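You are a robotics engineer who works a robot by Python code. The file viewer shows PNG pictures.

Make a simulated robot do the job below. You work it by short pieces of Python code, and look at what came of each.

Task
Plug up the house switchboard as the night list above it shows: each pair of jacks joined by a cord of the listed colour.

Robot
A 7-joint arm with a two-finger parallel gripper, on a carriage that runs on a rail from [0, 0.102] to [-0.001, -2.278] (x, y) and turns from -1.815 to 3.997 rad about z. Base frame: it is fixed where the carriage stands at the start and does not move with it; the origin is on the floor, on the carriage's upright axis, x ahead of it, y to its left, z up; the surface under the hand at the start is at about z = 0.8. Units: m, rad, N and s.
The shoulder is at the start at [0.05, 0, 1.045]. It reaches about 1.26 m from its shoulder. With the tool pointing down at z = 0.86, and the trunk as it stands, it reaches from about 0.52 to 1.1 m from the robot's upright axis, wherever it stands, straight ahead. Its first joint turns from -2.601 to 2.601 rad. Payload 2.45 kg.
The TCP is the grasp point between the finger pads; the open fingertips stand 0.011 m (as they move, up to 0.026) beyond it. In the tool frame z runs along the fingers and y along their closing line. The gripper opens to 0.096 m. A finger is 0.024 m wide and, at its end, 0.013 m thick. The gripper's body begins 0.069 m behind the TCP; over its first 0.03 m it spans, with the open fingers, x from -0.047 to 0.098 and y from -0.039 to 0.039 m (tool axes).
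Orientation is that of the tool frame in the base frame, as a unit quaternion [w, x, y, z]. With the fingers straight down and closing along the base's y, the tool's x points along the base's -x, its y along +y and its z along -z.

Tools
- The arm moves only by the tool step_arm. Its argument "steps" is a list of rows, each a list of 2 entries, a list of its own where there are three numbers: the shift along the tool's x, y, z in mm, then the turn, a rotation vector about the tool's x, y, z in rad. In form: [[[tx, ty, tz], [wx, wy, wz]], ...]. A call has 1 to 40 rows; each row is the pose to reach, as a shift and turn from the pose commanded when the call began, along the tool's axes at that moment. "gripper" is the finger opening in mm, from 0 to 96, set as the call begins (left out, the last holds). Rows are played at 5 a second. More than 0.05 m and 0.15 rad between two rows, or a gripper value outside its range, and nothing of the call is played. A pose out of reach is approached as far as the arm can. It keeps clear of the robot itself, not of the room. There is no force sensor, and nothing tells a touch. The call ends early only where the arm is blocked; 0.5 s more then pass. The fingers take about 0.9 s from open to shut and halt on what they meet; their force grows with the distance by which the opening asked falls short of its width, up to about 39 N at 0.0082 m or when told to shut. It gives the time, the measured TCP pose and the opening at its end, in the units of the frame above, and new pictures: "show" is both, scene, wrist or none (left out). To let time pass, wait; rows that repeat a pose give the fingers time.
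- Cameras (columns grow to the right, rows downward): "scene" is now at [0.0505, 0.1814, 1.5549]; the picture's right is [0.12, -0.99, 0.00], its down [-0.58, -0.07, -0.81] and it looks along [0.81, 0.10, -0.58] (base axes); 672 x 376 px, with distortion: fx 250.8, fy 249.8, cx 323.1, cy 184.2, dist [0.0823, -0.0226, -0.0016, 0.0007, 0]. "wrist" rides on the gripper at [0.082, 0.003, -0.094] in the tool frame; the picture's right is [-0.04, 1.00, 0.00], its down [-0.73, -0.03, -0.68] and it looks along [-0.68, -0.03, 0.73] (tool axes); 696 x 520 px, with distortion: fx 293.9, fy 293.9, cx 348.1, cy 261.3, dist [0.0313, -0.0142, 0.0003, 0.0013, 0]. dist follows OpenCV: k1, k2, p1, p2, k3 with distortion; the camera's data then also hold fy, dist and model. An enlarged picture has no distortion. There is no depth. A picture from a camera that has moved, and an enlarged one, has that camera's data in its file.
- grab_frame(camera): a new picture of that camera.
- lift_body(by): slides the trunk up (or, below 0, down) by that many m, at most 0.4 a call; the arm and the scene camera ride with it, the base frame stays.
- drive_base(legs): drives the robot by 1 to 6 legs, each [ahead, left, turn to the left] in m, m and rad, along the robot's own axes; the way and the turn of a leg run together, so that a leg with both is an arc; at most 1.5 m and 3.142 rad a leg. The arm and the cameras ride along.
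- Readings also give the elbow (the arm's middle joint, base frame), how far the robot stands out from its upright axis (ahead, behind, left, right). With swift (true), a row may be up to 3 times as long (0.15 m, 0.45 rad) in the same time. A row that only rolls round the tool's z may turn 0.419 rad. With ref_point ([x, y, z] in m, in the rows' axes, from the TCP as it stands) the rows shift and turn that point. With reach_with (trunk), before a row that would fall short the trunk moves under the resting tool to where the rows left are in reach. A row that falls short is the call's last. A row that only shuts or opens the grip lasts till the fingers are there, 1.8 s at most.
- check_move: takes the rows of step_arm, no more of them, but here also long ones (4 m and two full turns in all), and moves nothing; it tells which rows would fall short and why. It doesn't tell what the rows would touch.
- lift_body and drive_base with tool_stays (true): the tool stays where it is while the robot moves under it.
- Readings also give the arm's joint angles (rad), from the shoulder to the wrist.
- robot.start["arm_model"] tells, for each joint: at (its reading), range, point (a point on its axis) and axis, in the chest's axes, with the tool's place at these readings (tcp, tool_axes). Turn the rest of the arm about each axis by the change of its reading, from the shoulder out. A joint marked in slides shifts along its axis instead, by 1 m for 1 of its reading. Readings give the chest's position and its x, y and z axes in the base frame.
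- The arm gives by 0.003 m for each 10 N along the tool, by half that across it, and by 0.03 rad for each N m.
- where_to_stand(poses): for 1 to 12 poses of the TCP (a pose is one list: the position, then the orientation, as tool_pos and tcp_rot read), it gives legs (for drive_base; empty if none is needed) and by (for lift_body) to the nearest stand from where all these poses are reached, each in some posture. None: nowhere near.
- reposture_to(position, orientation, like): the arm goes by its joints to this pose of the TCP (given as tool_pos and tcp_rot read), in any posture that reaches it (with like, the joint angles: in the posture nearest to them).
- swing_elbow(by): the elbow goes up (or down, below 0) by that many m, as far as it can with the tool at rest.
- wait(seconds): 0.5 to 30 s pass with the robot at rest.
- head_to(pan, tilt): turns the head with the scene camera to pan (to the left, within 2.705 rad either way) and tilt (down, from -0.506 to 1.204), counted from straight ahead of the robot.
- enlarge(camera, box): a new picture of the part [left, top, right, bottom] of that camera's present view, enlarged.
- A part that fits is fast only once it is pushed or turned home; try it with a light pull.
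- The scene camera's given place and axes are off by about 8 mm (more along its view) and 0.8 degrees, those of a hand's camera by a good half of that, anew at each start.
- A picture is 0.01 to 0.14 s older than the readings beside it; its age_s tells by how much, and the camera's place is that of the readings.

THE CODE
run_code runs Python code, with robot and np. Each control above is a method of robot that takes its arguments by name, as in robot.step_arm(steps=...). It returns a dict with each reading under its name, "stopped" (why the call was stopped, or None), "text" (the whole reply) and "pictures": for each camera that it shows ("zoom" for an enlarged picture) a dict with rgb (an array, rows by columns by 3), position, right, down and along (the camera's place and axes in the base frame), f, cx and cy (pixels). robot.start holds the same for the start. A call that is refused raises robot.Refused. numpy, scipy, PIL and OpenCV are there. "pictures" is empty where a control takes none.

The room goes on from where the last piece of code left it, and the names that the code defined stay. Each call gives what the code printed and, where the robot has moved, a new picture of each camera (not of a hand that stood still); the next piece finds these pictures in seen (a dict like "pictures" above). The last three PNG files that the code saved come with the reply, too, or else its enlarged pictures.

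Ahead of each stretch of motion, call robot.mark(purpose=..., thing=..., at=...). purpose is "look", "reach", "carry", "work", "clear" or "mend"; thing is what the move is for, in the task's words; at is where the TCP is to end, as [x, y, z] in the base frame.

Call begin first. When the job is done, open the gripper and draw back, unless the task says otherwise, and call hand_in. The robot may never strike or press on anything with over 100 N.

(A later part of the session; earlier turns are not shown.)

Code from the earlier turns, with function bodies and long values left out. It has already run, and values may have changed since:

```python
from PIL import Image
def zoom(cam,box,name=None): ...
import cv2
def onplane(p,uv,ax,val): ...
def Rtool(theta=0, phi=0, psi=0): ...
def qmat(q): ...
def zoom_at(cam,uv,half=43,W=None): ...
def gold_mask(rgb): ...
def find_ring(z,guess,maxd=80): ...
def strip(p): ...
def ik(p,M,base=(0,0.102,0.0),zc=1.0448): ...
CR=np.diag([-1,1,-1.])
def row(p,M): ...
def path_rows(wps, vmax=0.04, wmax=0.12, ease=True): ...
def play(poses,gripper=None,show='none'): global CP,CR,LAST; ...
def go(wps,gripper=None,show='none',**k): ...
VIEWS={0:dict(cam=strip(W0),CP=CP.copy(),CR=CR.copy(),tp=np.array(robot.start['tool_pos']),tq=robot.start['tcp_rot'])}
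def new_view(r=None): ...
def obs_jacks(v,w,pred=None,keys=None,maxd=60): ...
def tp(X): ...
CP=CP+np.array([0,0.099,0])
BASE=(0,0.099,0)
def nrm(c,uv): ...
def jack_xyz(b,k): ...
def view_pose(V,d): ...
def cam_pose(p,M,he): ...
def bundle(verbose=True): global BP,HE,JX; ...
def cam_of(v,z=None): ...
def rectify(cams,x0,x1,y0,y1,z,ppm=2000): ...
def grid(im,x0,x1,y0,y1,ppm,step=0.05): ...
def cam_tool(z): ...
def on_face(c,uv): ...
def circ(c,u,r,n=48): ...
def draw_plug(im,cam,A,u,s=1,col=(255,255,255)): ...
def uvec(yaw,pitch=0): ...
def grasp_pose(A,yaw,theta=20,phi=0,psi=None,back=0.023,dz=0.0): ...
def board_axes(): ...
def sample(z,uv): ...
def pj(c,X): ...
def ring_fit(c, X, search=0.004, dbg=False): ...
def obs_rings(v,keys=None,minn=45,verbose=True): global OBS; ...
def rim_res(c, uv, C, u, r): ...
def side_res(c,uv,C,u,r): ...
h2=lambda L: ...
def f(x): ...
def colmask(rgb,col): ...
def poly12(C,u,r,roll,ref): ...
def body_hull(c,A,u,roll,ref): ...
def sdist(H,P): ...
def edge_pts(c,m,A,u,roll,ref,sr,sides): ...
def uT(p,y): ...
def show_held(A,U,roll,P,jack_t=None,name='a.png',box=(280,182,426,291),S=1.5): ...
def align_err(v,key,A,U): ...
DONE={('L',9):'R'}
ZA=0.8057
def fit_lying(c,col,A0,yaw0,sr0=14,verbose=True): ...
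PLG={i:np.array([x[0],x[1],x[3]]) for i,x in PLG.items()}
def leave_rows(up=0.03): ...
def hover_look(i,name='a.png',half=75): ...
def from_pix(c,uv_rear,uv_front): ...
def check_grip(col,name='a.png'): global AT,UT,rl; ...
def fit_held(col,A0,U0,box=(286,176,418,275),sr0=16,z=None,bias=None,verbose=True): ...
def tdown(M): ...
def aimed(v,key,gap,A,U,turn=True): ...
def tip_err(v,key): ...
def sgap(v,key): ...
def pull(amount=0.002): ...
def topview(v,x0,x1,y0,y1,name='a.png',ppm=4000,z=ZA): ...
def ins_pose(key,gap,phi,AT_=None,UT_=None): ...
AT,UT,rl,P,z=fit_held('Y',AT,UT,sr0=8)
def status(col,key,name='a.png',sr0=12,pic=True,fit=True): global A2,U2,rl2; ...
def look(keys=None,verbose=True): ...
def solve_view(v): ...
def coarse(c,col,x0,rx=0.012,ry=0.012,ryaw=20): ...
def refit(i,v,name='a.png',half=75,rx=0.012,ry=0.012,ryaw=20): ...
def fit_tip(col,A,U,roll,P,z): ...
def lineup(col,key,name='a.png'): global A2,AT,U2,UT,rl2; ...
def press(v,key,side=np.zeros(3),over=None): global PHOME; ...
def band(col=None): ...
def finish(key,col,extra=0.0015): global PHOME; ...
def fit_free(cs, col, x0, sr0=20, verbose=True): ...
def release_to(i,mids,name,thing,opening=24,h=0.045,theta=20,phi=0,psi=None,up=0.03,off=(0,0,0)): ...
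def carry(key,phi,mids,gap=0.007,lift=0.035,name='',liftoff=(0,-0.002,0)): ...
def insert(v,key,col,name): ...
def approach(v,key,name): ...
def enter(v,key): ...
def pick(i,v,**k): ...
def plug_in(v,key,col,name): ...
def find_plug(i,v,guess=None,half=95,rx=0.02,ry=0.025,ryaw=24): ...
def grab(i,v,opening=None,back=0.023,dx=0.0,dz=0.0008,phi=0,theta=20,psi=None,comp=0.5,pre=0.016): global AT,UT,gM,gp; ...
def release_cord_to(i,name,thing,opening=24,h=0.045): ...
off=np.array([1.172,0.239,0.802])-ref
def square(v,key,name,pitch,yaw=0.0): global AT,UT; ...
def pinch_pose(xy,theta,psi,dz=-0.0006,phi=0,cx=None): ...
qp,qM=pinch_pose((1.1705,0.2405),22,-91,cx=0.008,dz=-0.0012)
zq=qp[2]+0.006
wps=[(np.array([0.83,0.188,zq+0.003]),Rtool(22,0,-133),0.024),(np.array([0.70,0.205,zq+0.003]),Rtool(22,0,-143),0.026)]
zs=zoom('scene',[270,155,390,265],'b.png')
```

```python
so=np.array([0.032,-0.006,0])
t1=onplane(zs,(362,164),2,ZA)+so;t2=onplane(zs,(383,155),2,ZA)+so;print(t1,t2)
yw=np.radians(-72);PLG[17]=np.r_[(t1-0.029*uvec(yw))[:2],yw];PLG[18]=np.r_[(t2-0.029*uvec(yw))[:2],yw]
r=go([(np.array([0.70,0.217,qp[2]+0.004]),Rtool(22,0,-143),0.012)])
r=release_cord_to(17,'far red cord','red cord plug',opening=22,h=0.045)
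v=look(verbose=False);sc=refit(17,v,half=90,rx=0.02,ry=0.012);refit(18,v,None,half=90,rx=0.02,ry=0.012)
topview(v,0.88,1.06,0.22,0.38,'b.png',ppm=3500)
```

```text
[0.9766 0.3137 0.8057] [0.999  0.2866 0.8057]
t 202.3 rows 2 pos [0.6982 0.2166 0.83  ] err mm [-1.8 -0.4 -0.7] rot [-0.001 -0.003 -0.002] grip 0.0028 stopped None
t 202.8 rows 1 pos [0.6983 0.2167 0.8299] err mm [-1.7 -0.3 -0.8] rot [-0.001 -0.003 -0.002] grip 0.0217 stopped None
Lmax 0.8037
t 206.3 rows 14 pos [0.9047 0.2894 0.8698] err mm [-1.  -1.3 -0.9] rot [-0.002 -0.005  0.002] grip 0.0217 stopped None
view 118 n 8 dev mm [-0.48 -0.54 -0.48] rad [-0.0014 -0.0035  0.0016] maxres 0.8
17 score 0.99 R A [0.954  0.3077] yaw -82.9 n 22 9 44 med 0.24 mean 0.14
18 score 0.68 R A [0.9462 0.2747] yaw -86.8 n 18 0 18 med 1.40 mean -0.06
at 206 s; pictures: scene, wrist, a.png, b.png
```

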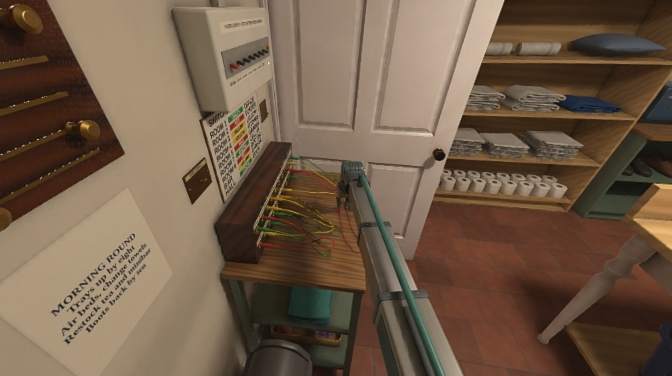

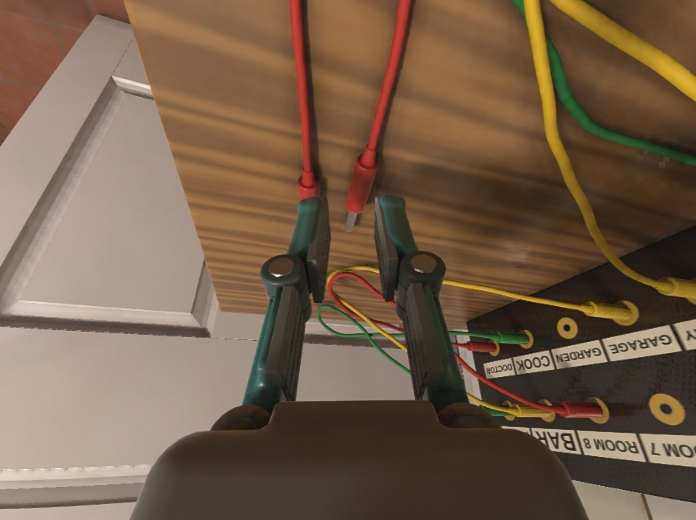

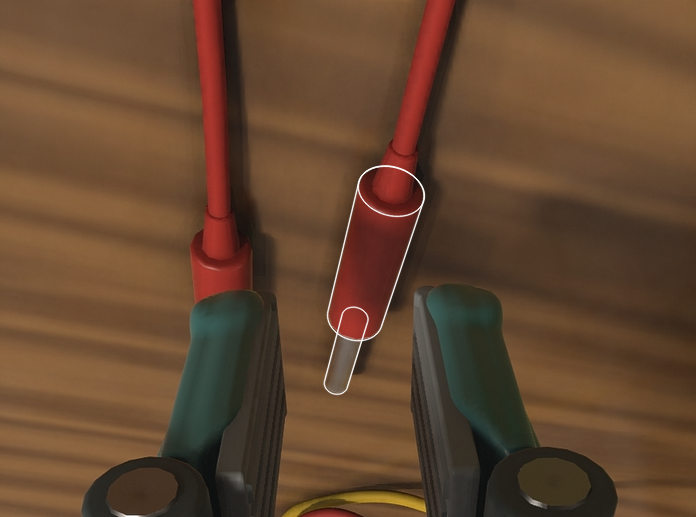

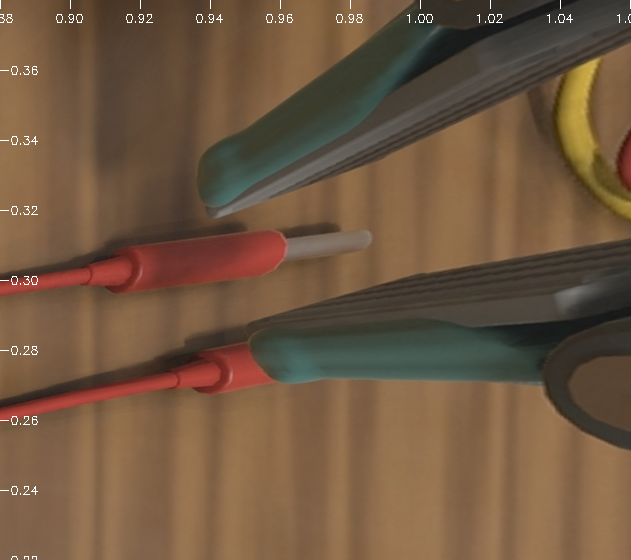

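```python
PLG[17][1]+=0.001
v=pick(17,v,back=0.022,opening=18.5)
key=('L',7)
pp,pM=ins_pose(key,0.007,37)
mid2=pp+[0,-0.022,0]-0.06*tdown(pM)
print(pp,mid2)
r=carry(key,37,[(np.array([0.965,0.375,0.925]),Rtool(20,14,-44)),(mid2,Rtool(20,36,-4))],lift=0.035,liftoff=(0.003,0.006,0),name='red cord plug to GARDEN jack')
v=lineup('R',key)
zs=zoom('scene',[270,155,390,265],'b.png')
```

```text
t 207.8 rows 5 pos [0.9233 0.3062 0.8292] err mm [-1.1  0.9  0.8] rot [-0.001 -0.001 -0.005] grip 0.0187 stopped None
t 208.8 rows 1 pos [0.9232 0.3062 0.8289] err mm [-1.2  0.9  0.5] rot [ 0.001 -0.001 -0.004] grip 0.013 stopped None
view 119 n 5 dev mm [-1.53 -0.01  0.14] rad [ 0.0009 -0.0023 -0.0033] maxres 1.6
expected [-20.57   0.3   31.61]
held A mm [-20.7    0.25  31.58] pitch deg 20.94 yaw 0.22 n 58 31 13 rms 0.39
held A mm [-20.27   0.26  31.12] pitch deg 21.38 yaw 0.22 n 58 31 13 rms 0.39
plug front [0.9523 0.3091 0.8063] axis [ 0.992   0.1245 -0.0216]
[1.0282 0.506  0.8662] [0.9921 0.484  0.914 ]
Lmax 0.9341
t 213.2 rows 20 pos [1.0274 0.5068 0.8673] err mm [-0.8  0.8  0.5] rot [ 0.002  0.001 -0.001] grip 0.013 stopped None
view 120 n 6 dev mm [0.19 0.3  0.2 ] rad [ 0.0023 -0.0005 -0.0019] maxres 0.6
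held A mm [-20.79   0.27  31.93] pitch deg 20.93 yaw 0.05 n 58 31 11 rms 0.32
tip edge off 3.8 px (sd 0.6) -> 0.7; A [-21.4    0.26  32.44] pitch 20.20 yaw 0.05
tip - jack mm (x,y,z) [ 0.94 -5.16  0.25] axis lean deg (x,z) [-0.46  1.17]
aim err [ 0.52 -5.16  0.8 ]
at 213 s; pictures: scene, wrist, c.png, a.png, b.png
```

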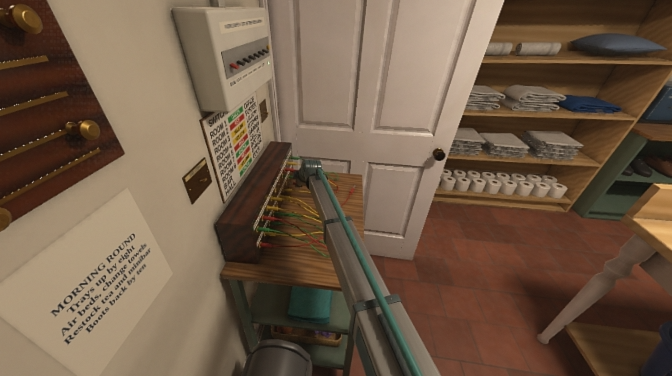

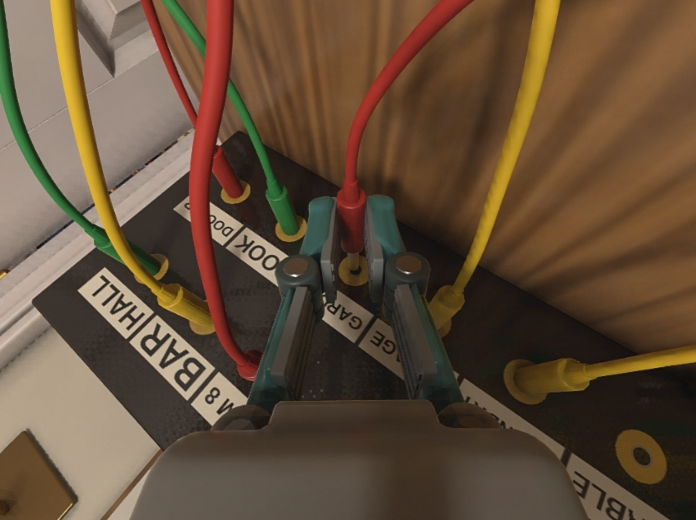

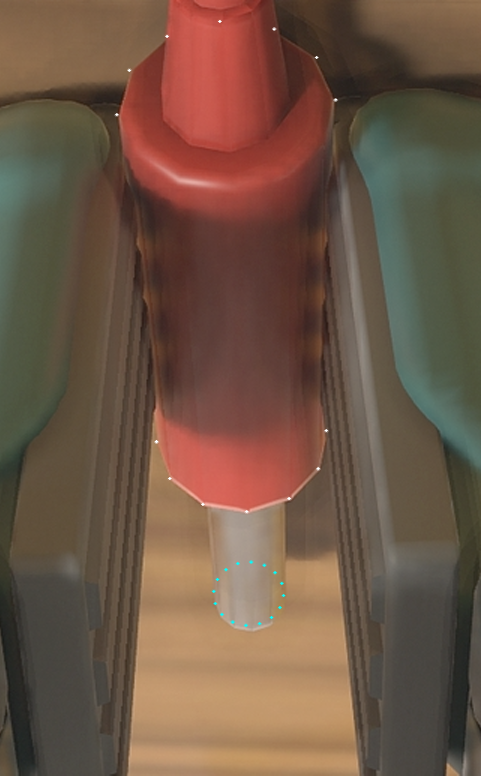

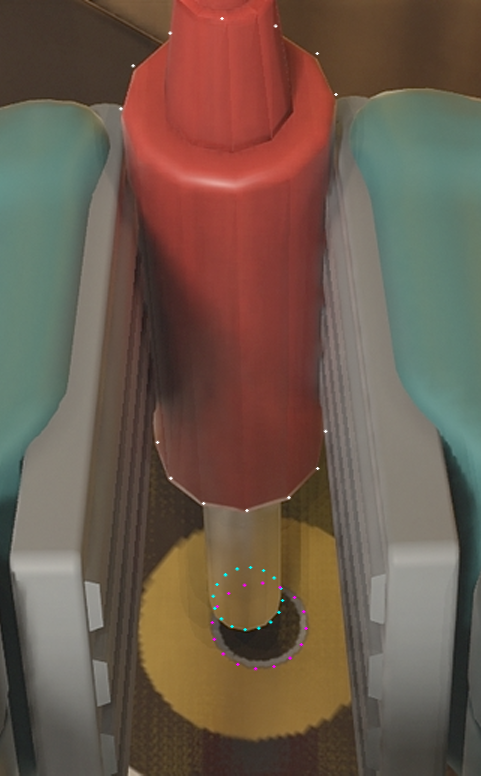

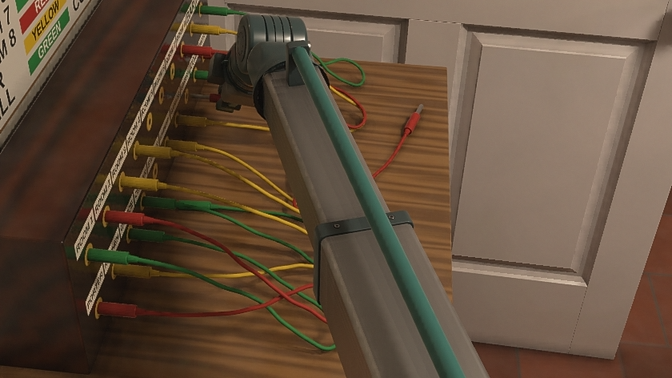

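```python
AT[1]-=0.0002
v,ok=plug_in(v,key,'R','red cord plug into GARDEN jack')
zs=zoom('scene',[310,165,380,235],'c.png')
```

```text
t 214.3 rows 3 pos [1.027  0.516  0.8669] err mm [-0.3 -0.6  1. ] rot [ 0.005 -0.003 -0.005] grip 0.013 stopped None
view 121 n 6 dev mm [-0.13 -0.09  0.08] rad [ 0.0051 -0.0012 -0.0046] maxres 1.3
held A mm [-21.21   0.27  32.44] pitch deg 20.68 yaw 0.06 n 57 31 9 rms 0.33
tip - jack mm (x,y,z) [-0.01  4.95 -0.86] axis lean deg (x,z) [-0.03  0.95]
shoulder gap mm 23.44 (by first grip fit 23.26)
t 215.8 rows 5 pos [1.0269 0.5403 0.8666] err mm [-0.3 -7.5  0.7] rot [-0.004 -0.004 -0.008] grip 0.013 stopped None
view 122 n 5 dev mm [-0.13 -7.42  0.92] rad [-0.0038 -0.0017 -0.0062] maxres 1.3
held A mm [-21.23  -0.01  32.39] pitch deg 20.80 yaw -0.33 n 58 31 10 rms 0.44
tip - jack mm (x,y,z) [ 0.48 28.58 -0.27] axis lean deg (x,z) [0.45 0.58]
shoulder gap mm -0.18 (by first grip fit -0.36)
band 59.133906270981356 give mm 7.4
view 123 n 5 dev mm [-0.17 -7.42  0.9 ] rad [-0.0032 -0.0019 -0.0066] maxres 0.9
t 216.5 rows 2 pos [1.027  0.5401 0.8663] err mm [-0.3  1.9  0.4] rot [ 0.    -0.005 -0.004] grip 0.013 stopped None
view 124 n 5 dev mm [-0.01  2.01  0.68] rad [ 0.0014 -0.0031 -0.0015] maxres 1.2
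held A mm [-21.5   -0.1   32.73] pitch deg 20.63 yaw -0.48 n 58 31 11 rms 0.57
tip - jack mm (x,y,z) [ 0.56 28.92 -0.19] axis lean deg (x,z) [0.2 1.1]
shoulder gap mm -0.52 (by first grip fit -0.32)
ring edge / shoulder px [568. 509.] [568. 509.] [570. 509.]
holds True
at 217 s; pictures: scene, wrist, b.png, a.png, c.png
```

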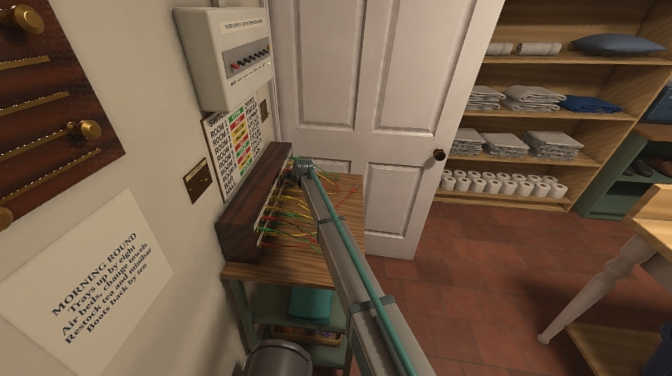

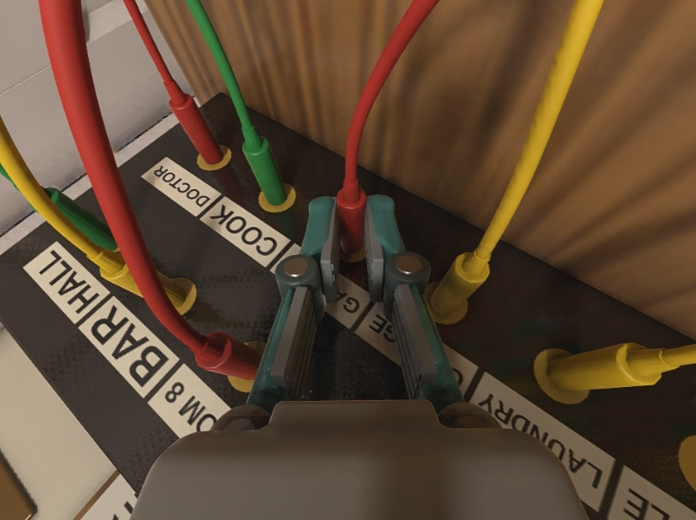

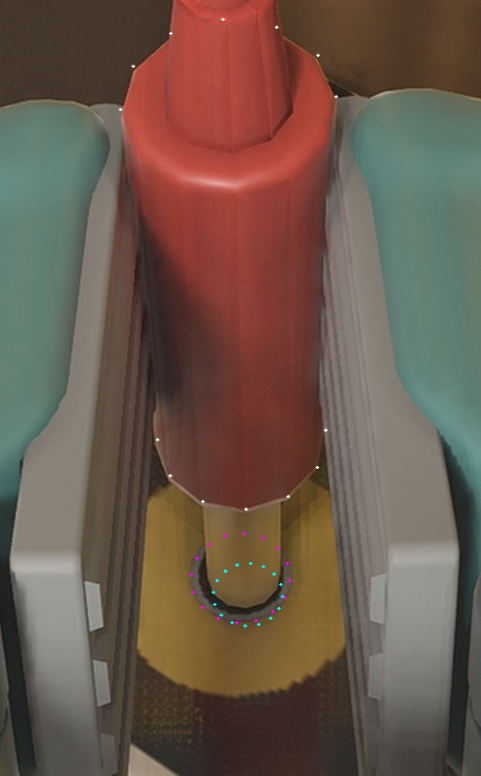

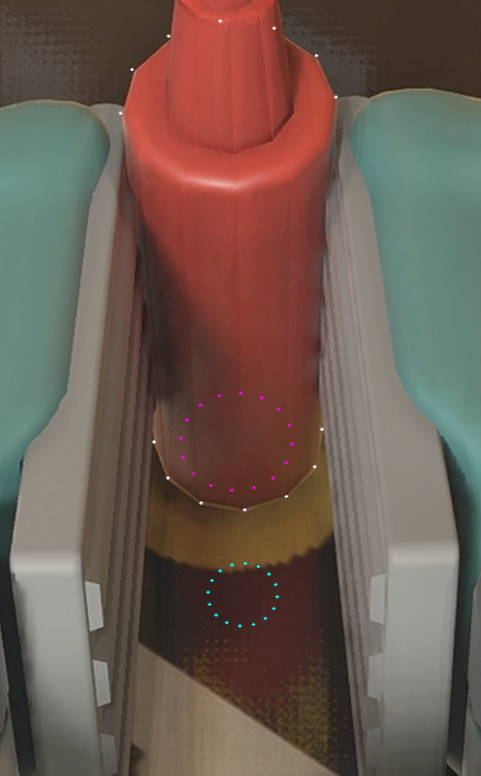

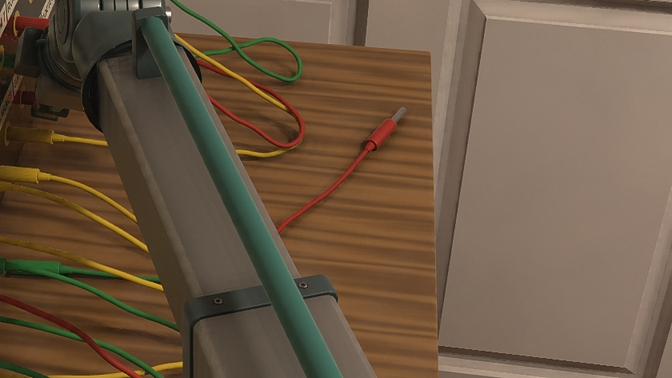

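```python
A,yw=from_pix(zs,(374,145),(391,124));A=A+off*np.array([0.97,1,0]);print(A,np.degrees(yw));PLG[18]=np.array([A[0],A[1],yw])
c116=dict(cam_of(116),rgb=VIEWS[116]['rgb'])
A,yw=from_pix(c116,(508,64),(484,138));print(A,np.degrees(yw));PLG[8]=np.array([A[0],A[1],yw])
r=release_to(8,[(np.array([0.955,0.492,0.95]),Rtool(20,18,3))],'red cord plug in GARDEN jack','green cord plug from CELLAR',opening=19.5,h=0.04,phi=-4,psi=9,off=(0.014,0,0),up=0.06)
v=look(verbose=False);sc=refit(8,v)
zs=zoom('scene',[270,155,390,265],'b.png')
```

```text
[1.1048 0.2329 0.8057] -113.578149830208
[0.8599 0.5406 0.8057] 6.522105780230916
t 217.5 rows 1 pos [1.0272 0.5367 0.8651] err mm [-0.1 -1.5 -0.8] rot [ 0.003  0.001 -0.003] grip 0.0197 stopped None
Lmax 0.9215
t 220.5 rows 12 pos [0.8844 0.4985 0.8672] err mm [0.4 1.  0.3] rot [ 0.    -0.    -0.004] grip 0.0197 stopped None
view 125 n 9 dev mm [ 1.12 -0.12 -0.06] rad [ 0.0007  0.0013 -0.0055] maxres 1.6
8 score 0.96 G A [0.8621 0.5421] yaw 4.3 n 20 18 46 med 1.25 mean -1.25
at 220 s; pictures: scene, wrist, a.png, b.png
```

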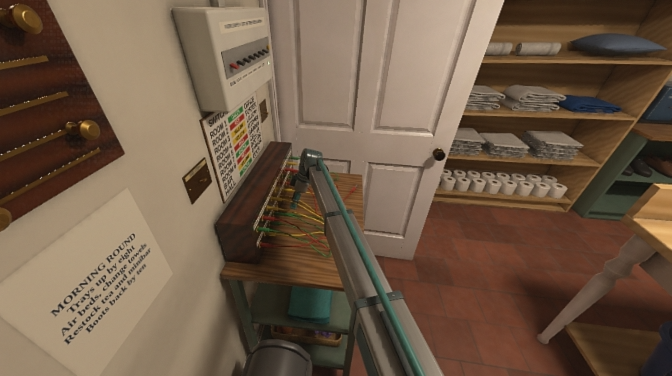

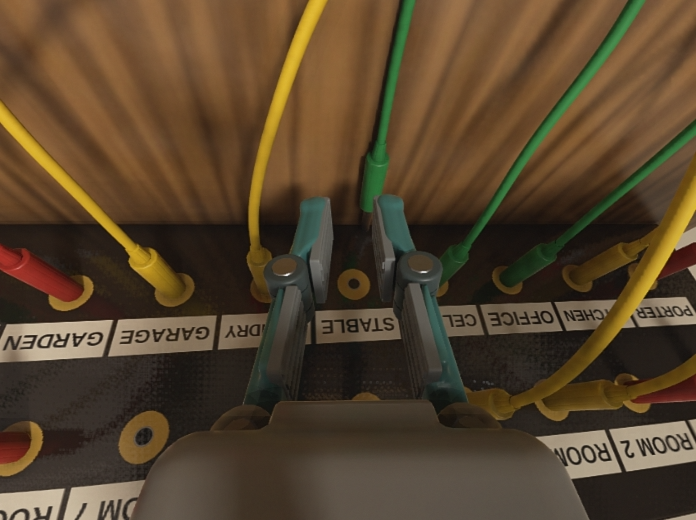

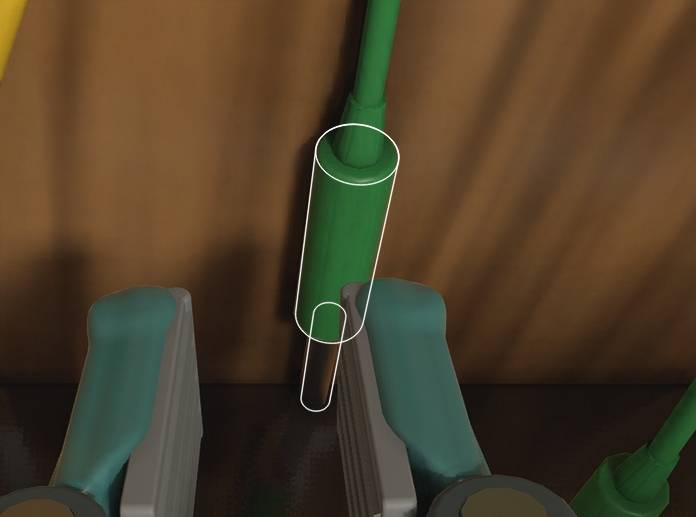

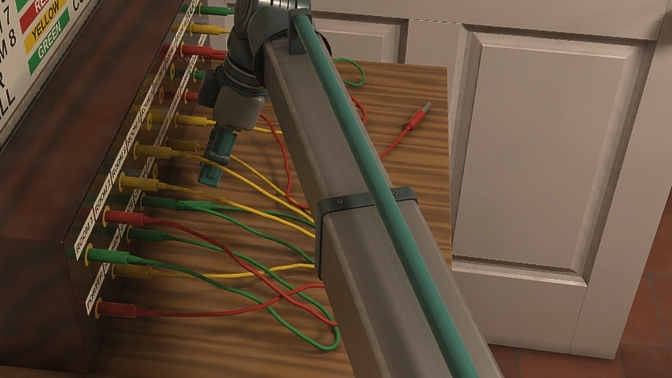

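```python
v=pick(8,v,back=0.022,phi=-3,psi=6.5,pre=0.024,dz=0.0005)
key=('U',6)
r=carry(key,0,[(np.array([0.895,0.487,0.925]),Rtool(20,-2,5))],lift=0.03,liftoff=(0.005,-0.01,0),name='green cord plug to ROOM 7 jack')
v=lineup('G',key)
zs=zoom('scene',[270,155,390,265],'b.png')
```

```text
t 221.7 rows 5 pos [0.8665 0.5108 0.8298] err mm [ 1.2 -1.3  0.9] rot [ 0.    -0.002 -0.001] grip 0.0197 stopped None
t 222.9 rows 1 pos [0.8668 0.511  0.8294] err mm [ 1.5 -1.1  0.5] rot [ 0.002 -0.006 -0.   ] grip 0.0134 stopped None
view 126 n 6 dev mm [ 1.26 -0.42  0.09] rad [ 0.0019 -0.0046 -0.001 ] maxres 1.2
expected [-20.57   0.3   32.17]
held A mm [-20.96  -0.24  33.08] pitch deg 20.44 yaw -1.02 n 37 30 4 rms 0.38
held A mm [-20.97  -0.25  33.1 ] pitch deg 20.44 yaw -1.04 n 39 30 4 rms 0.38
plug front [0.8622 0.5425 0.8051] axis [-0.0946  0.9955 -0.0072]
Lmax 1.0142
t 225.1 rows 9 pos [0.9848 0.5046 0.9506] err mm [-0.2 -0.4 -0.4] rot [-0.001 -0.    -0.001] grip 0.0128 stopped None
view 127 n 15 dev mm [ 0.69 -0.73 -0.16] rad [ 0.0012  0.0008 -0.0007] maxres 1.1
held A mm [-20.35  -0.11  32.43] pitch deg 20.72 yaw -0.72 n 58 32 11 rms 0.27
tip edge off 3.8 px (sd 0.5) -> 0.2; A [-21.41  -0.11  33.52] pitch 19.65 yaw -0.69
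tip - jack mm (x,y,z) [ 0.38 -7.14 -0.04] axis lean deg (x,z) [-0.3   0.86]
aim err [ 0.39 -7.14  0.66]
at 225 s; pictures: scene, wrist, c.png, a.png, b.png
```

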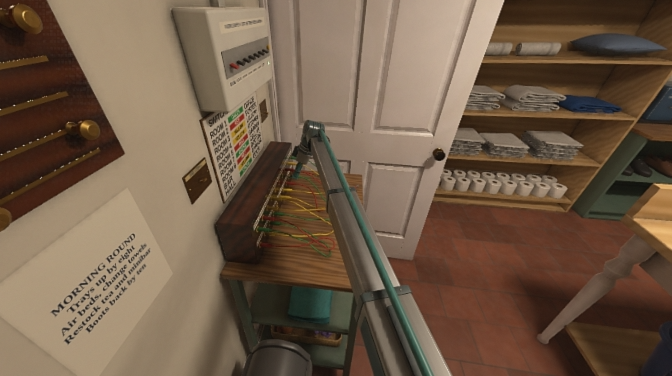

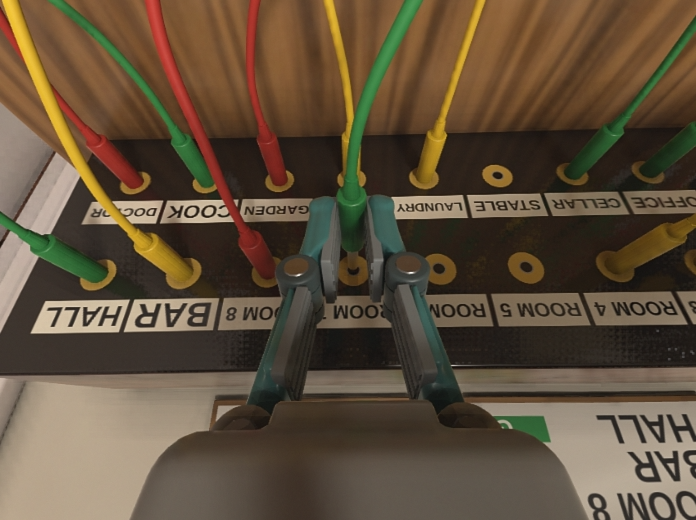

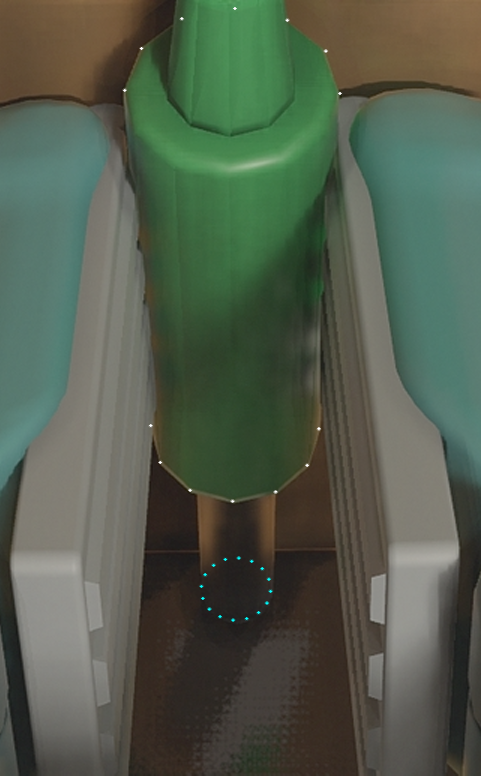

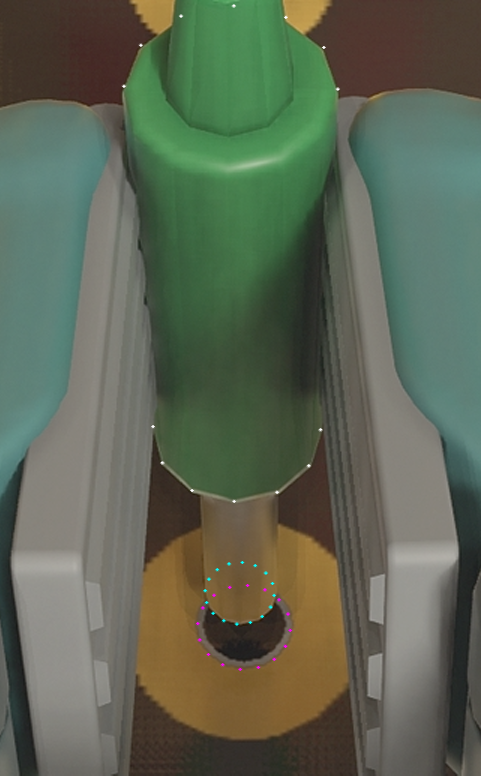

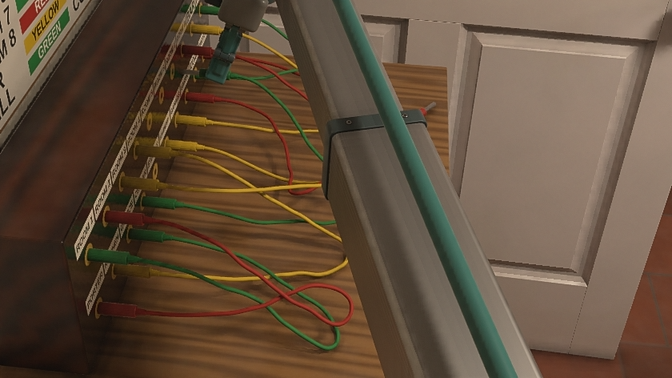

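```python
v,ok=plug_in(v,key,'G','green cord plug into ROOM 7 jack')
zs=zoom('scene',[310,165,380,235],'c.png')
```

```text
t 226.4 rows 3 pos [0.985  0.5164 0.951 ] err mm [ 0.7 -1.2  0.6] rot [-0.001 -0.    -0.001] grip 0.0128 stopped None
view 128 n 15 dev mm [ 0.88 -1.32  0.01] rad [-0.0003  0.0008 -0.0016] maxres 1.2
held A mm [-20.84  -0.13  33.04] pitch deg 20.52 yaw -0.70 n 57 30 8 rms 0.21
tip - jack mm (x,y,z) [-0.02  4.17 -0.8 ] axis lean deg (x,z) [-0.24 -0.09]
shoulder gap mm 24.23 (by first grip fit 23.53)
t 227.8 rows 5 pos [0.985  0.5417 0.951 ] err mm [ 0.7 -6.2  0.6] rot [-0.008  0.001 -0.001] grip 0.0128 stopped None
view 129 n 13 dev mm [ 0.93 -6.58  0.28] rad [-0.0078  0.0016 -0.0017] maxres 1.1
held A mm [-20.05   0.93  32.16] pitch deg 20.99 yaw 0.84 n 22 32 9 rms 0.40
tip - jack mm (x,y,z) [-1.79 27.97 -0.65] axis lean deg (x,z) [-1.78 -0.99]
shoulder gap mm 0.41 (by first grip fit -1.34)
band 60.00263546992204 give mm 6.6
view 130 n 13 dev mm [ 0.96 -6.59  0.28] rad [-0.0078  0.0017 -0.0016] maxres 1.1
t 228.5 rows 2 pos [0.9848 0.5415 0.9506] err mm [0.5 2.4 0.2] rot [ 0.    -0.001 -0.003] grip 0.0128 stopped None
view 131 n 13 dev mm [ 0.8   2.04 -0.01] rad [-0.0014 -0.0008 -0.0031] maxres 1.1
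held A mm [-20.1    0.85  32.17] pitch deg 20.92 yaw 0.74 n 22 32 9 rms 0.32
tip - jack mm (x,y,z) [-1.64 28.01 -0.53] axis lean deg (x,z) [-1.59 -0.56]
shoulder gap mm 0.37 (by first grip fit -1.34)
ring edge / shoulder px [560. 499.] [560. 499.] [561. 500.]
holds True
at 228 s; pictures: scene, wrist, b.png, a.png, c.png
```

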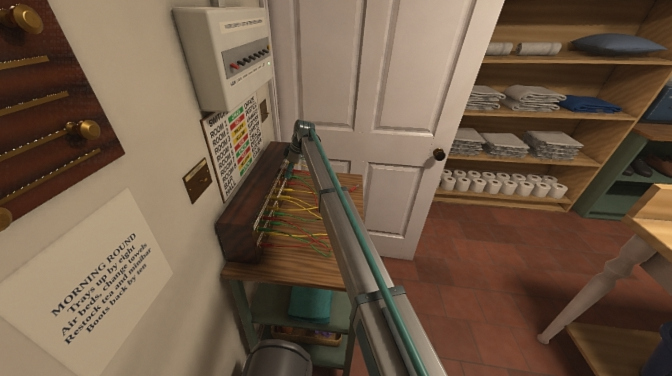

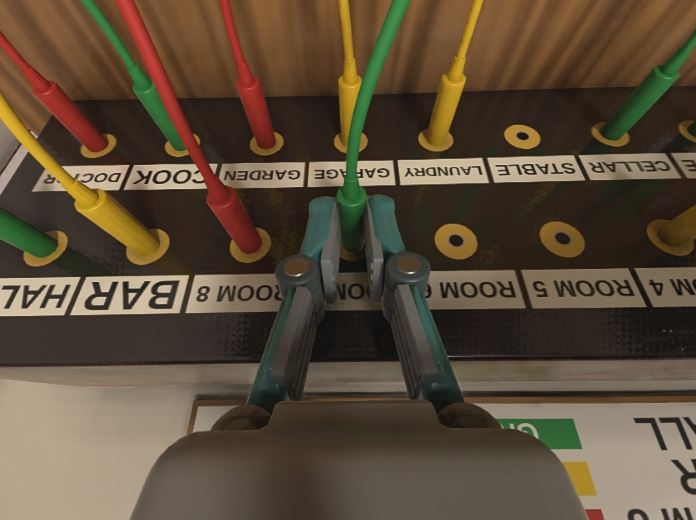

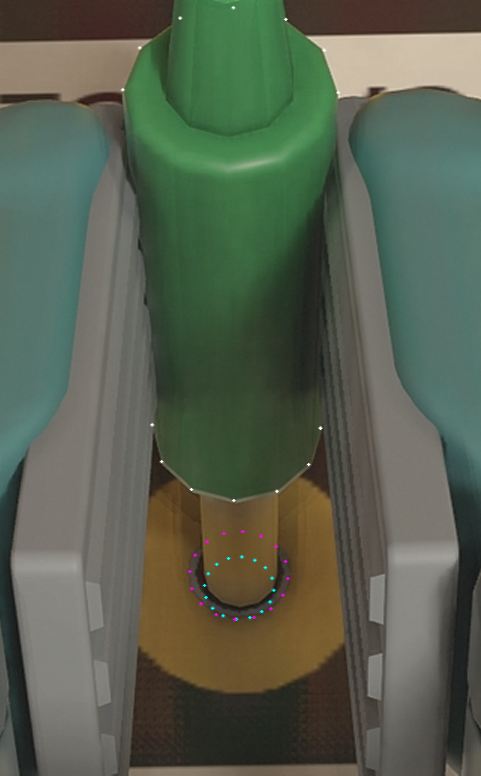

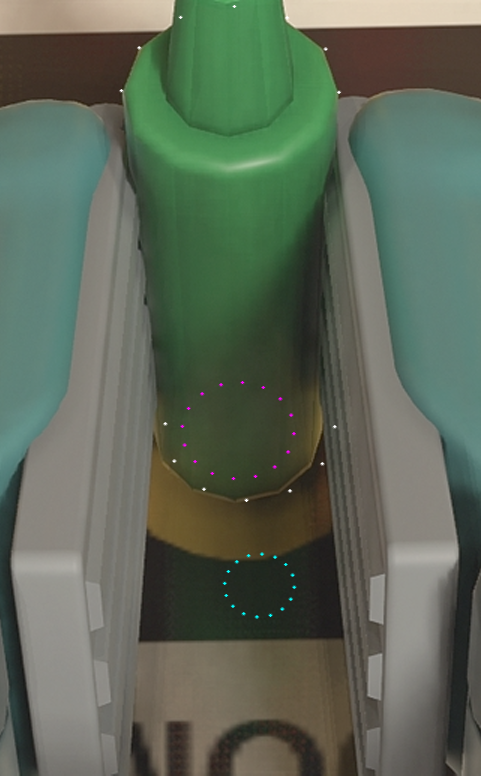

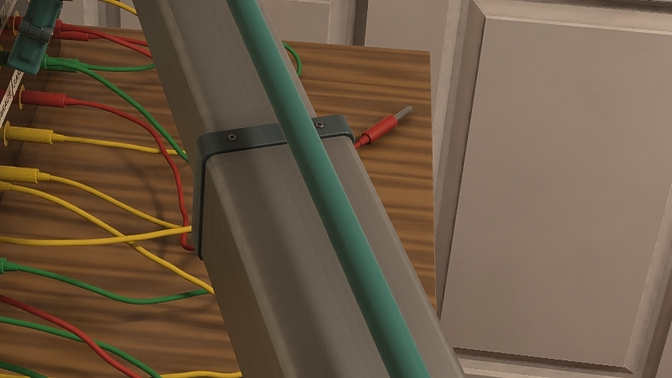

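```python
A,yw=from_pix(zs,(370,137),(393,121));A=A+off*np.array([0.97,1,0]);print(A,np.degrees(yw));PLG[18]=np.array([A[0],A[1],yw])
r=release_to(18,[(np.array([1.0,0.40,1.0]),Rtool(20,0,-30)),(np.array([1.04,0.28,0.955]),Rtool(20,0,-92))],'green cord plug in ROOM 7 jack','last red cord plug',opening=25,h=0.045)
v=look(verbose=False);sc=refit(18,v,half=90,rx=0.02,ry=0.02)
zs=zoom('scene',[270,155,390,265],'b.png')
```

```text
[1.1094 0.2309 0.8057] -127.03900973573892
t 229.0 rows 1 pos [0.9839 0.5394 0.9486] err mm [-0.4  0.3 -1.8] rot [ 0.003 -0.004 -0.006] grip 0.0245 stopped None
Lmax 1.0103
t 234.3 rows 24 pos [1.0726 0.2568 0.8706] err mm [-0.5 -1.6 -0.1] rot [-0.     0.004 -0.003] grip 0.0245 stopped None
view 132 n 0 dev mm [-0.38 -1.5  -0.04] rad [-0.0001  0.0031 -0.0022] maxres -1.0
18 score 1.00 R A [1.1106 0.2335] yaw -127.0 n 23 8 46 med 0.33 mean 0.27
at 234 s; pictures: scene, wrist, a.png, b.png
```

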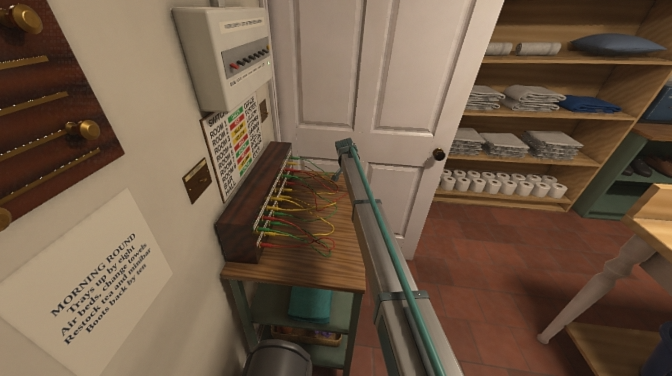

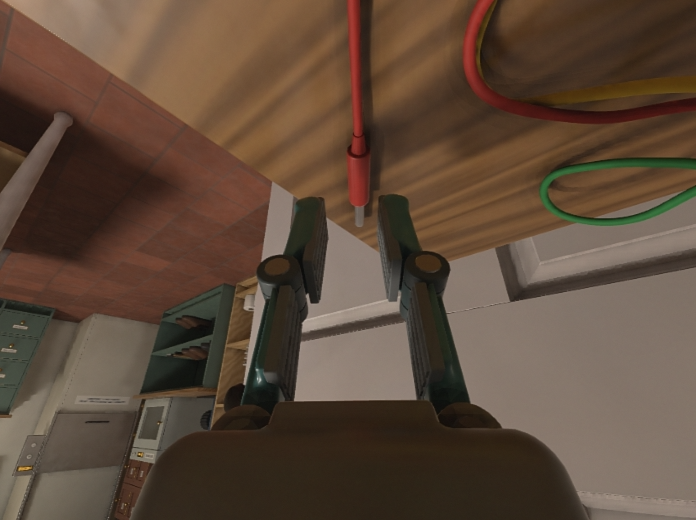

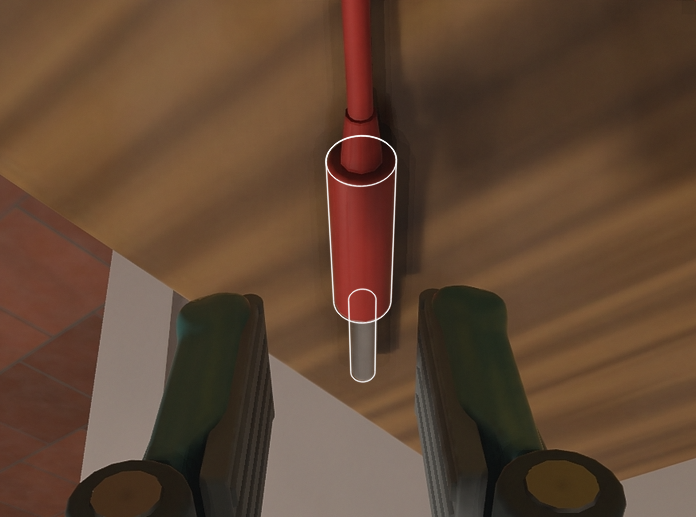

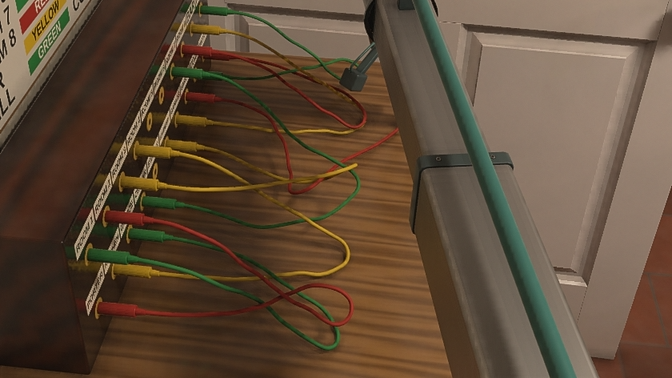

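```python
v=pick(18,v,back=0.022)
key=('U',4)
r=carry(key,0,[(np.array([1.035,0.27,0.955]),Rtool(20,0,-92)),(np.array([0.945,0.365,1.0]),Rtool(20,0,-42)),(np.array([0.878,0.47,0.985]),Rtool(20,0,-5))],lift=0.04,liftoff=(-0.004,0,0),name='red cord plug to ROOM 5 jack')
v=lineup('R',key)
zs=zoom('scene',[270,155,390,265],'b.png')
```

```text
t 235.6 rows 5 pos [1.0858 0.2532 0.829 ] err mm [-0.9  0.8  0.6] rot [0.    0.001 0.001] grip 0.0245 stopped None
t 236.6 rows 1 pos [1.0862 0.2518 0.8288] err mm [-0.5 -0.6  0.4] rot [ 0.001  0.001 -0.001] grip 0.0124 stopped None
view 133 n 0 dev mm [-0.42 -0.54  0.34] rad [ 0.0007  0.001  -0.001 ] maxres -1.0
expected [-20.57   0.3   31.61]
held A mm [-20.74  -0.19  31.44] pitch deg 20.48 yaw -0.83 n 57 31 12 rms 0.33
held A mm [-20.83  -0.19  31.54] pitch deg 20.30 yaw -0.80 n 57 30 13 rms 0.35
plug front [1.1104 0.2334 0.8062] axis [ 0.7896 -0.6135 -0.0064]
Lmax 0.9967
t 242.0 rows 25 pos [0.8733 0.5045 0.9475] err mm [ 0.5 -1.2 -2.2] rot [-0.     0.002 -0.002] grip 0.0124 stopped None
view 134 n 17 dev mm [ 0.11 -0.96 -1.79] rad [ 0.0004  0.0031 -0.0005] maxres 2.2
held A mm [-20.86  -0.07  31.82] pitch deg 20.65 yaw -0.57 n 58 31 11 rms 0.28
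tip edge off 3.9 px (sd 0.3) -> 0.7; A [-21.27  -0.08  32.02] pitch 20.01 yaw -0.58
tip - jack mm (x,y,z) [-0.17 -7.38 -2.03] axis lean deg (x,z) [-0.19  0.3 ]
aim err [-0.16 -7.38 -1.33]
at 242 s; pictures: scene, wrist, c.png, a.png, b.png
```

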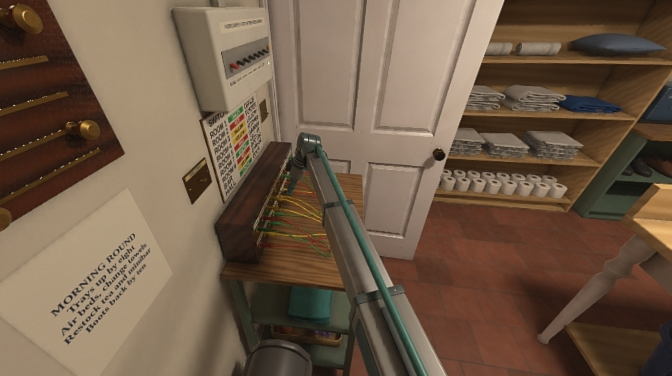

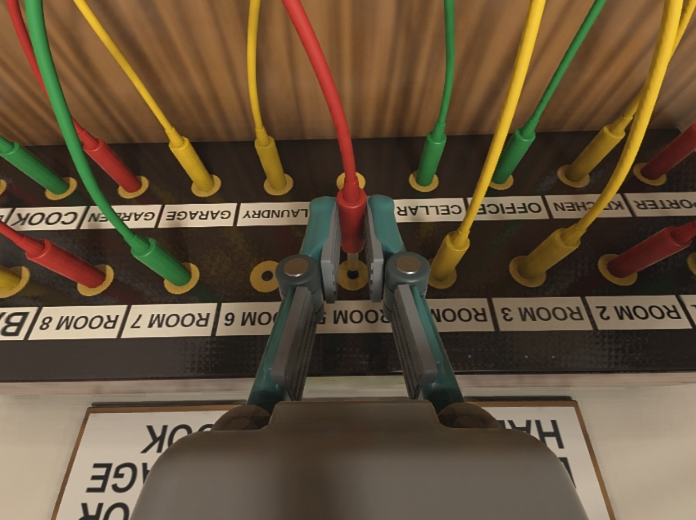

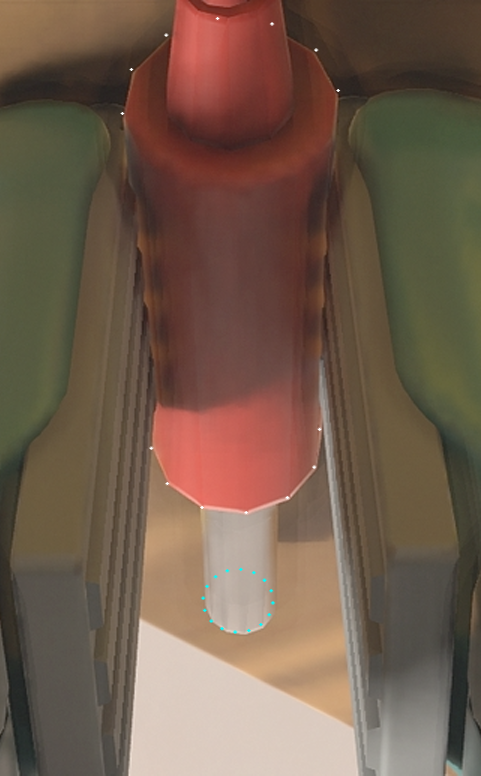

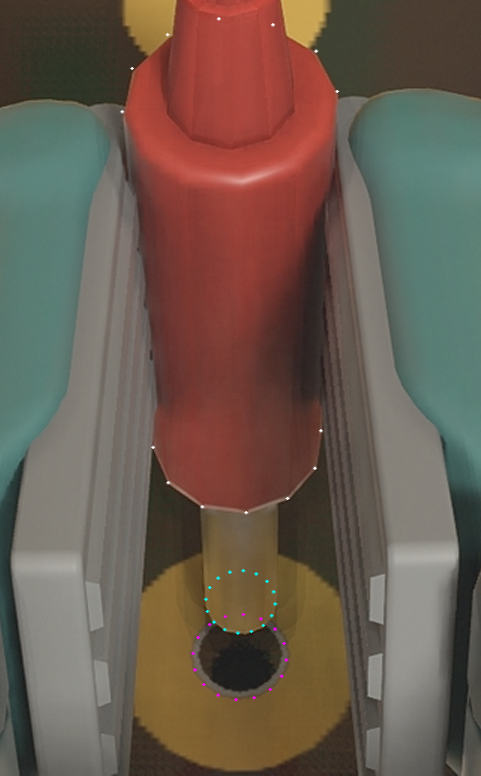

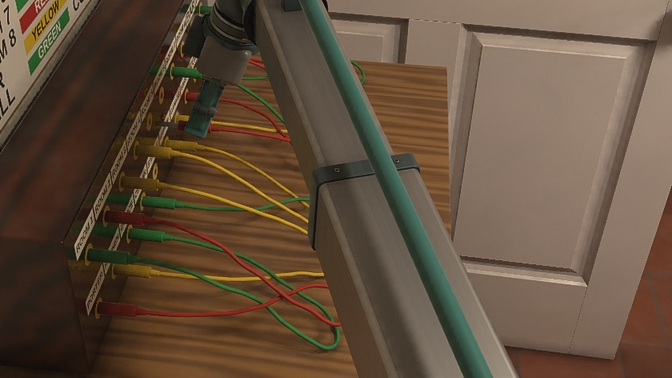

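```python
v,ok=plug_in(v,key,'R','red cord plug into ROOM 5 jack')
print(len(DONE))
```

```text
t 243.0 rows 1 pos [0.8727 0.5106 0.9501] err mm [-0.3  0.4 -0.9] rot [-0.     0.002 -0.002] grip 0.0124 stopped None
view 135 n 16 dev mm [ 0.34 -0.18 -1.02] rad [-0.0002  0.0032 -0.0003] maxres 1.8
tip err [ 0.22 -2.03  0.74]
t 244.1 rows 3 pos [0.873  0.5176 0.9492] err mm [ 0.5 -0.7 -1. ] rot [-0.     0.002 -0.002] grip 0.0124 stopped None
view 136 n 15 dev mm [ 0.91 -0.38 -0.84] rad [-0.0006  0.0034  0.    ] maxres 1.8
held A mm [-21.61  -0.12  32.67] pitch deg 20.44 yaw -0.63 n 57 30 11 rms 0.27
tip - jack mm (x,y,z) [ 0.29  6.33 -1.25] axis lean deg (x,z) [-0.17 -0.18]
shoulder gap mm 22.07 (by first grip fit 22.61)
t 245.4 rows 5 pos [0.8734 0.5412 0.9502] err mm [ 0.9 -5.5 -0. ] rot [-0.01   0.003  0.001] grip 0.0124 stopped None
view 137 n 13 dev mm [ 0.95 -5.44 -0.09] rad [-0.0119  0.0047 -0.0001] maxres 1.5
held A mm [-21.02   0.    32.06] pitch deg 20.50 yaw -0.28 n 51 30 4 rms 0.39
tip - jack mm (x,y,z) [ 0.02 28.66 -0.83] axis lean deg (x,z) [-0.51 -0.88]
shoulder gap mm -0.26 (by first grip fit -0.48)
band 57.05428227740833 give mm 5.4
view 138 n 13 dev mm [ 0.94 -5.44 -0.1 ] rad [-0.0118  0.0046 -0.0002] maxres 1.5
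t 246.0 rows 2 pos [0.8732 0.5411 0.95  ] err mm [ 0.7  2.1 -0.2] rot [-0.006  0.002 -0.004] grip 0.0124 stopped None
view 139 n 13 dev mm [ 0.74  2.05 -0.44] rad [-0.0044  0.002  -0.0029] maxres 1.4
held A mm [-21.12  -0.04  32.15] pitch deg 20.38 yaw -0.33 n 54 30 5 rms 0.42
tip - jack mm (x,y,z) [ 0.11 28.8  -0.73] axis lean deg (x,z) [-0.31 -0.34]
shoulder gap mm -0.41 (by first grip fit -0.50)
ring edge / shoulder px [567. 510.] [567. 510.] [570. 510.]
holds True
18
at 246 s; pictures: scene, wrist, b.png, a.png
```

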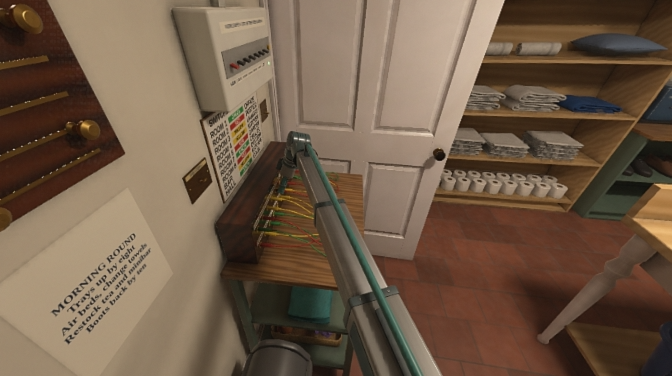

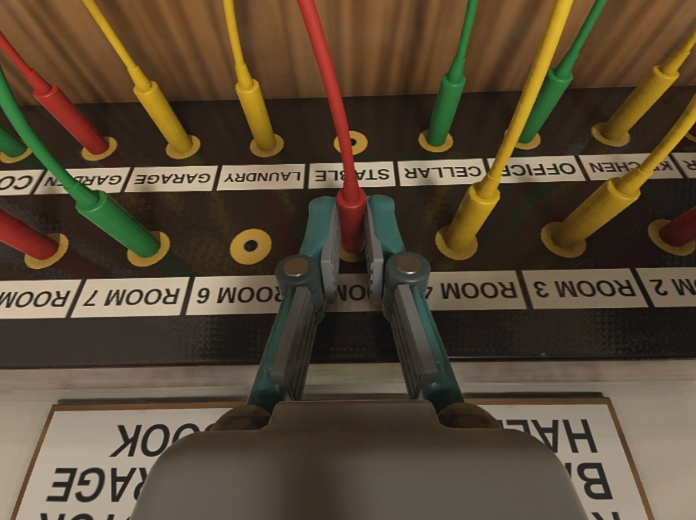

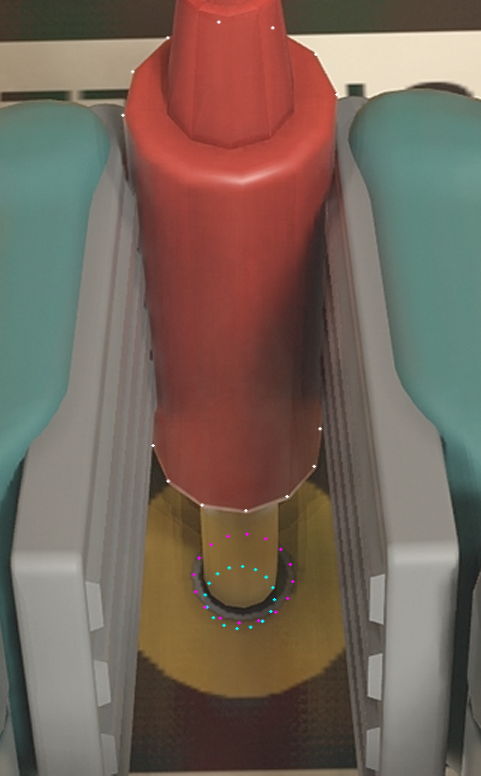

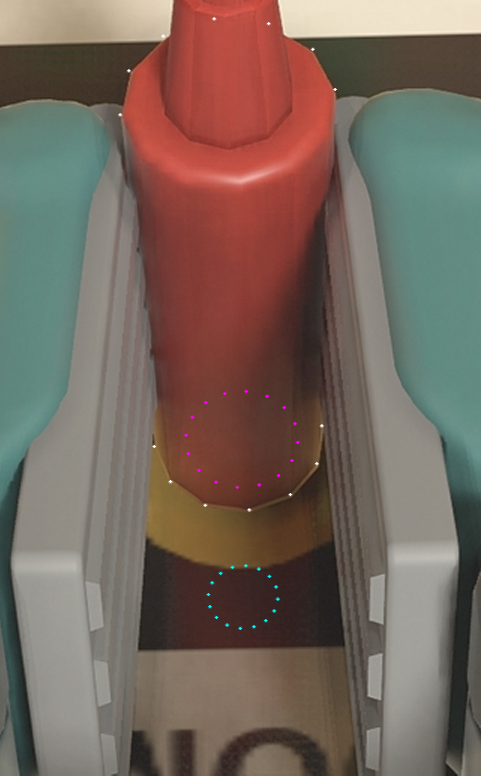

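```python
end=np.array([0.885,0.25,1.06])
robot.mark(purpose='clear',thing='switchboard and its cords',at=list(map(float,end)))
r=play([(CP,CR)],gripper=24)
r=go([leave_rows(0.03),(CP-0.075*CR[:,2]+[0,-0.012,0],CR,0.04)],ease=False)
r=go([(end,Rtool(20,0,0))],gripper=96,show='wrist')
v=look(verbose=False)
za=zoom('wrist',[150,140,550,300]);Image.fromarray(cv2.resize(za['rgb'][::-1,::-1],None,fx=2,fy=2,interpolation=cv2.INTER_CUBIC)).save('a.png')
zs=zoom('scene',[245,150,365,265]);Image.fromarray(cv2.resize(zs['rgb'],None,fx=2,fy=2,interpolation=cv2.INTER_CUBIC)).save('b.png')
zl=zoom('scene',[195,90,265,190]);Image.fromarray(cv2.resize(zl['rgb'],None,fx=2,fy=2,interpolation=cv2.INTER_CUBIC)).save('c.png')
```

```text
t 246.9 rows 1 pos [0.8724 0.5399 0.9495] err mm [-0.1  0.9 -0.7] rot [-0.002  0.001 -0.005] grip 0.0235 stopped None
t 248.2 rows 3 pos [0.8701 0.5005 1.0185] err mm [-2.7 -0.5 -2.1] rot [-0.002  0.001 -0.005] grip 0.0235 stopped None
t 250.3 rows 8 pos [0.8841 0.2481 1.0596] err mm [-0.9 -1.9 -0.4] rot [ 0.003 -0.003 -0.002] grip 0.0959 stopped None
view 140 n 12 dev mm [-0.67 -1.3  -0.36] rad [ 0.003  -0.0023 -0.0014] maxres 0.6
at 250 s; pictures: scene, wrist, a.png, b.png, c.png
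```

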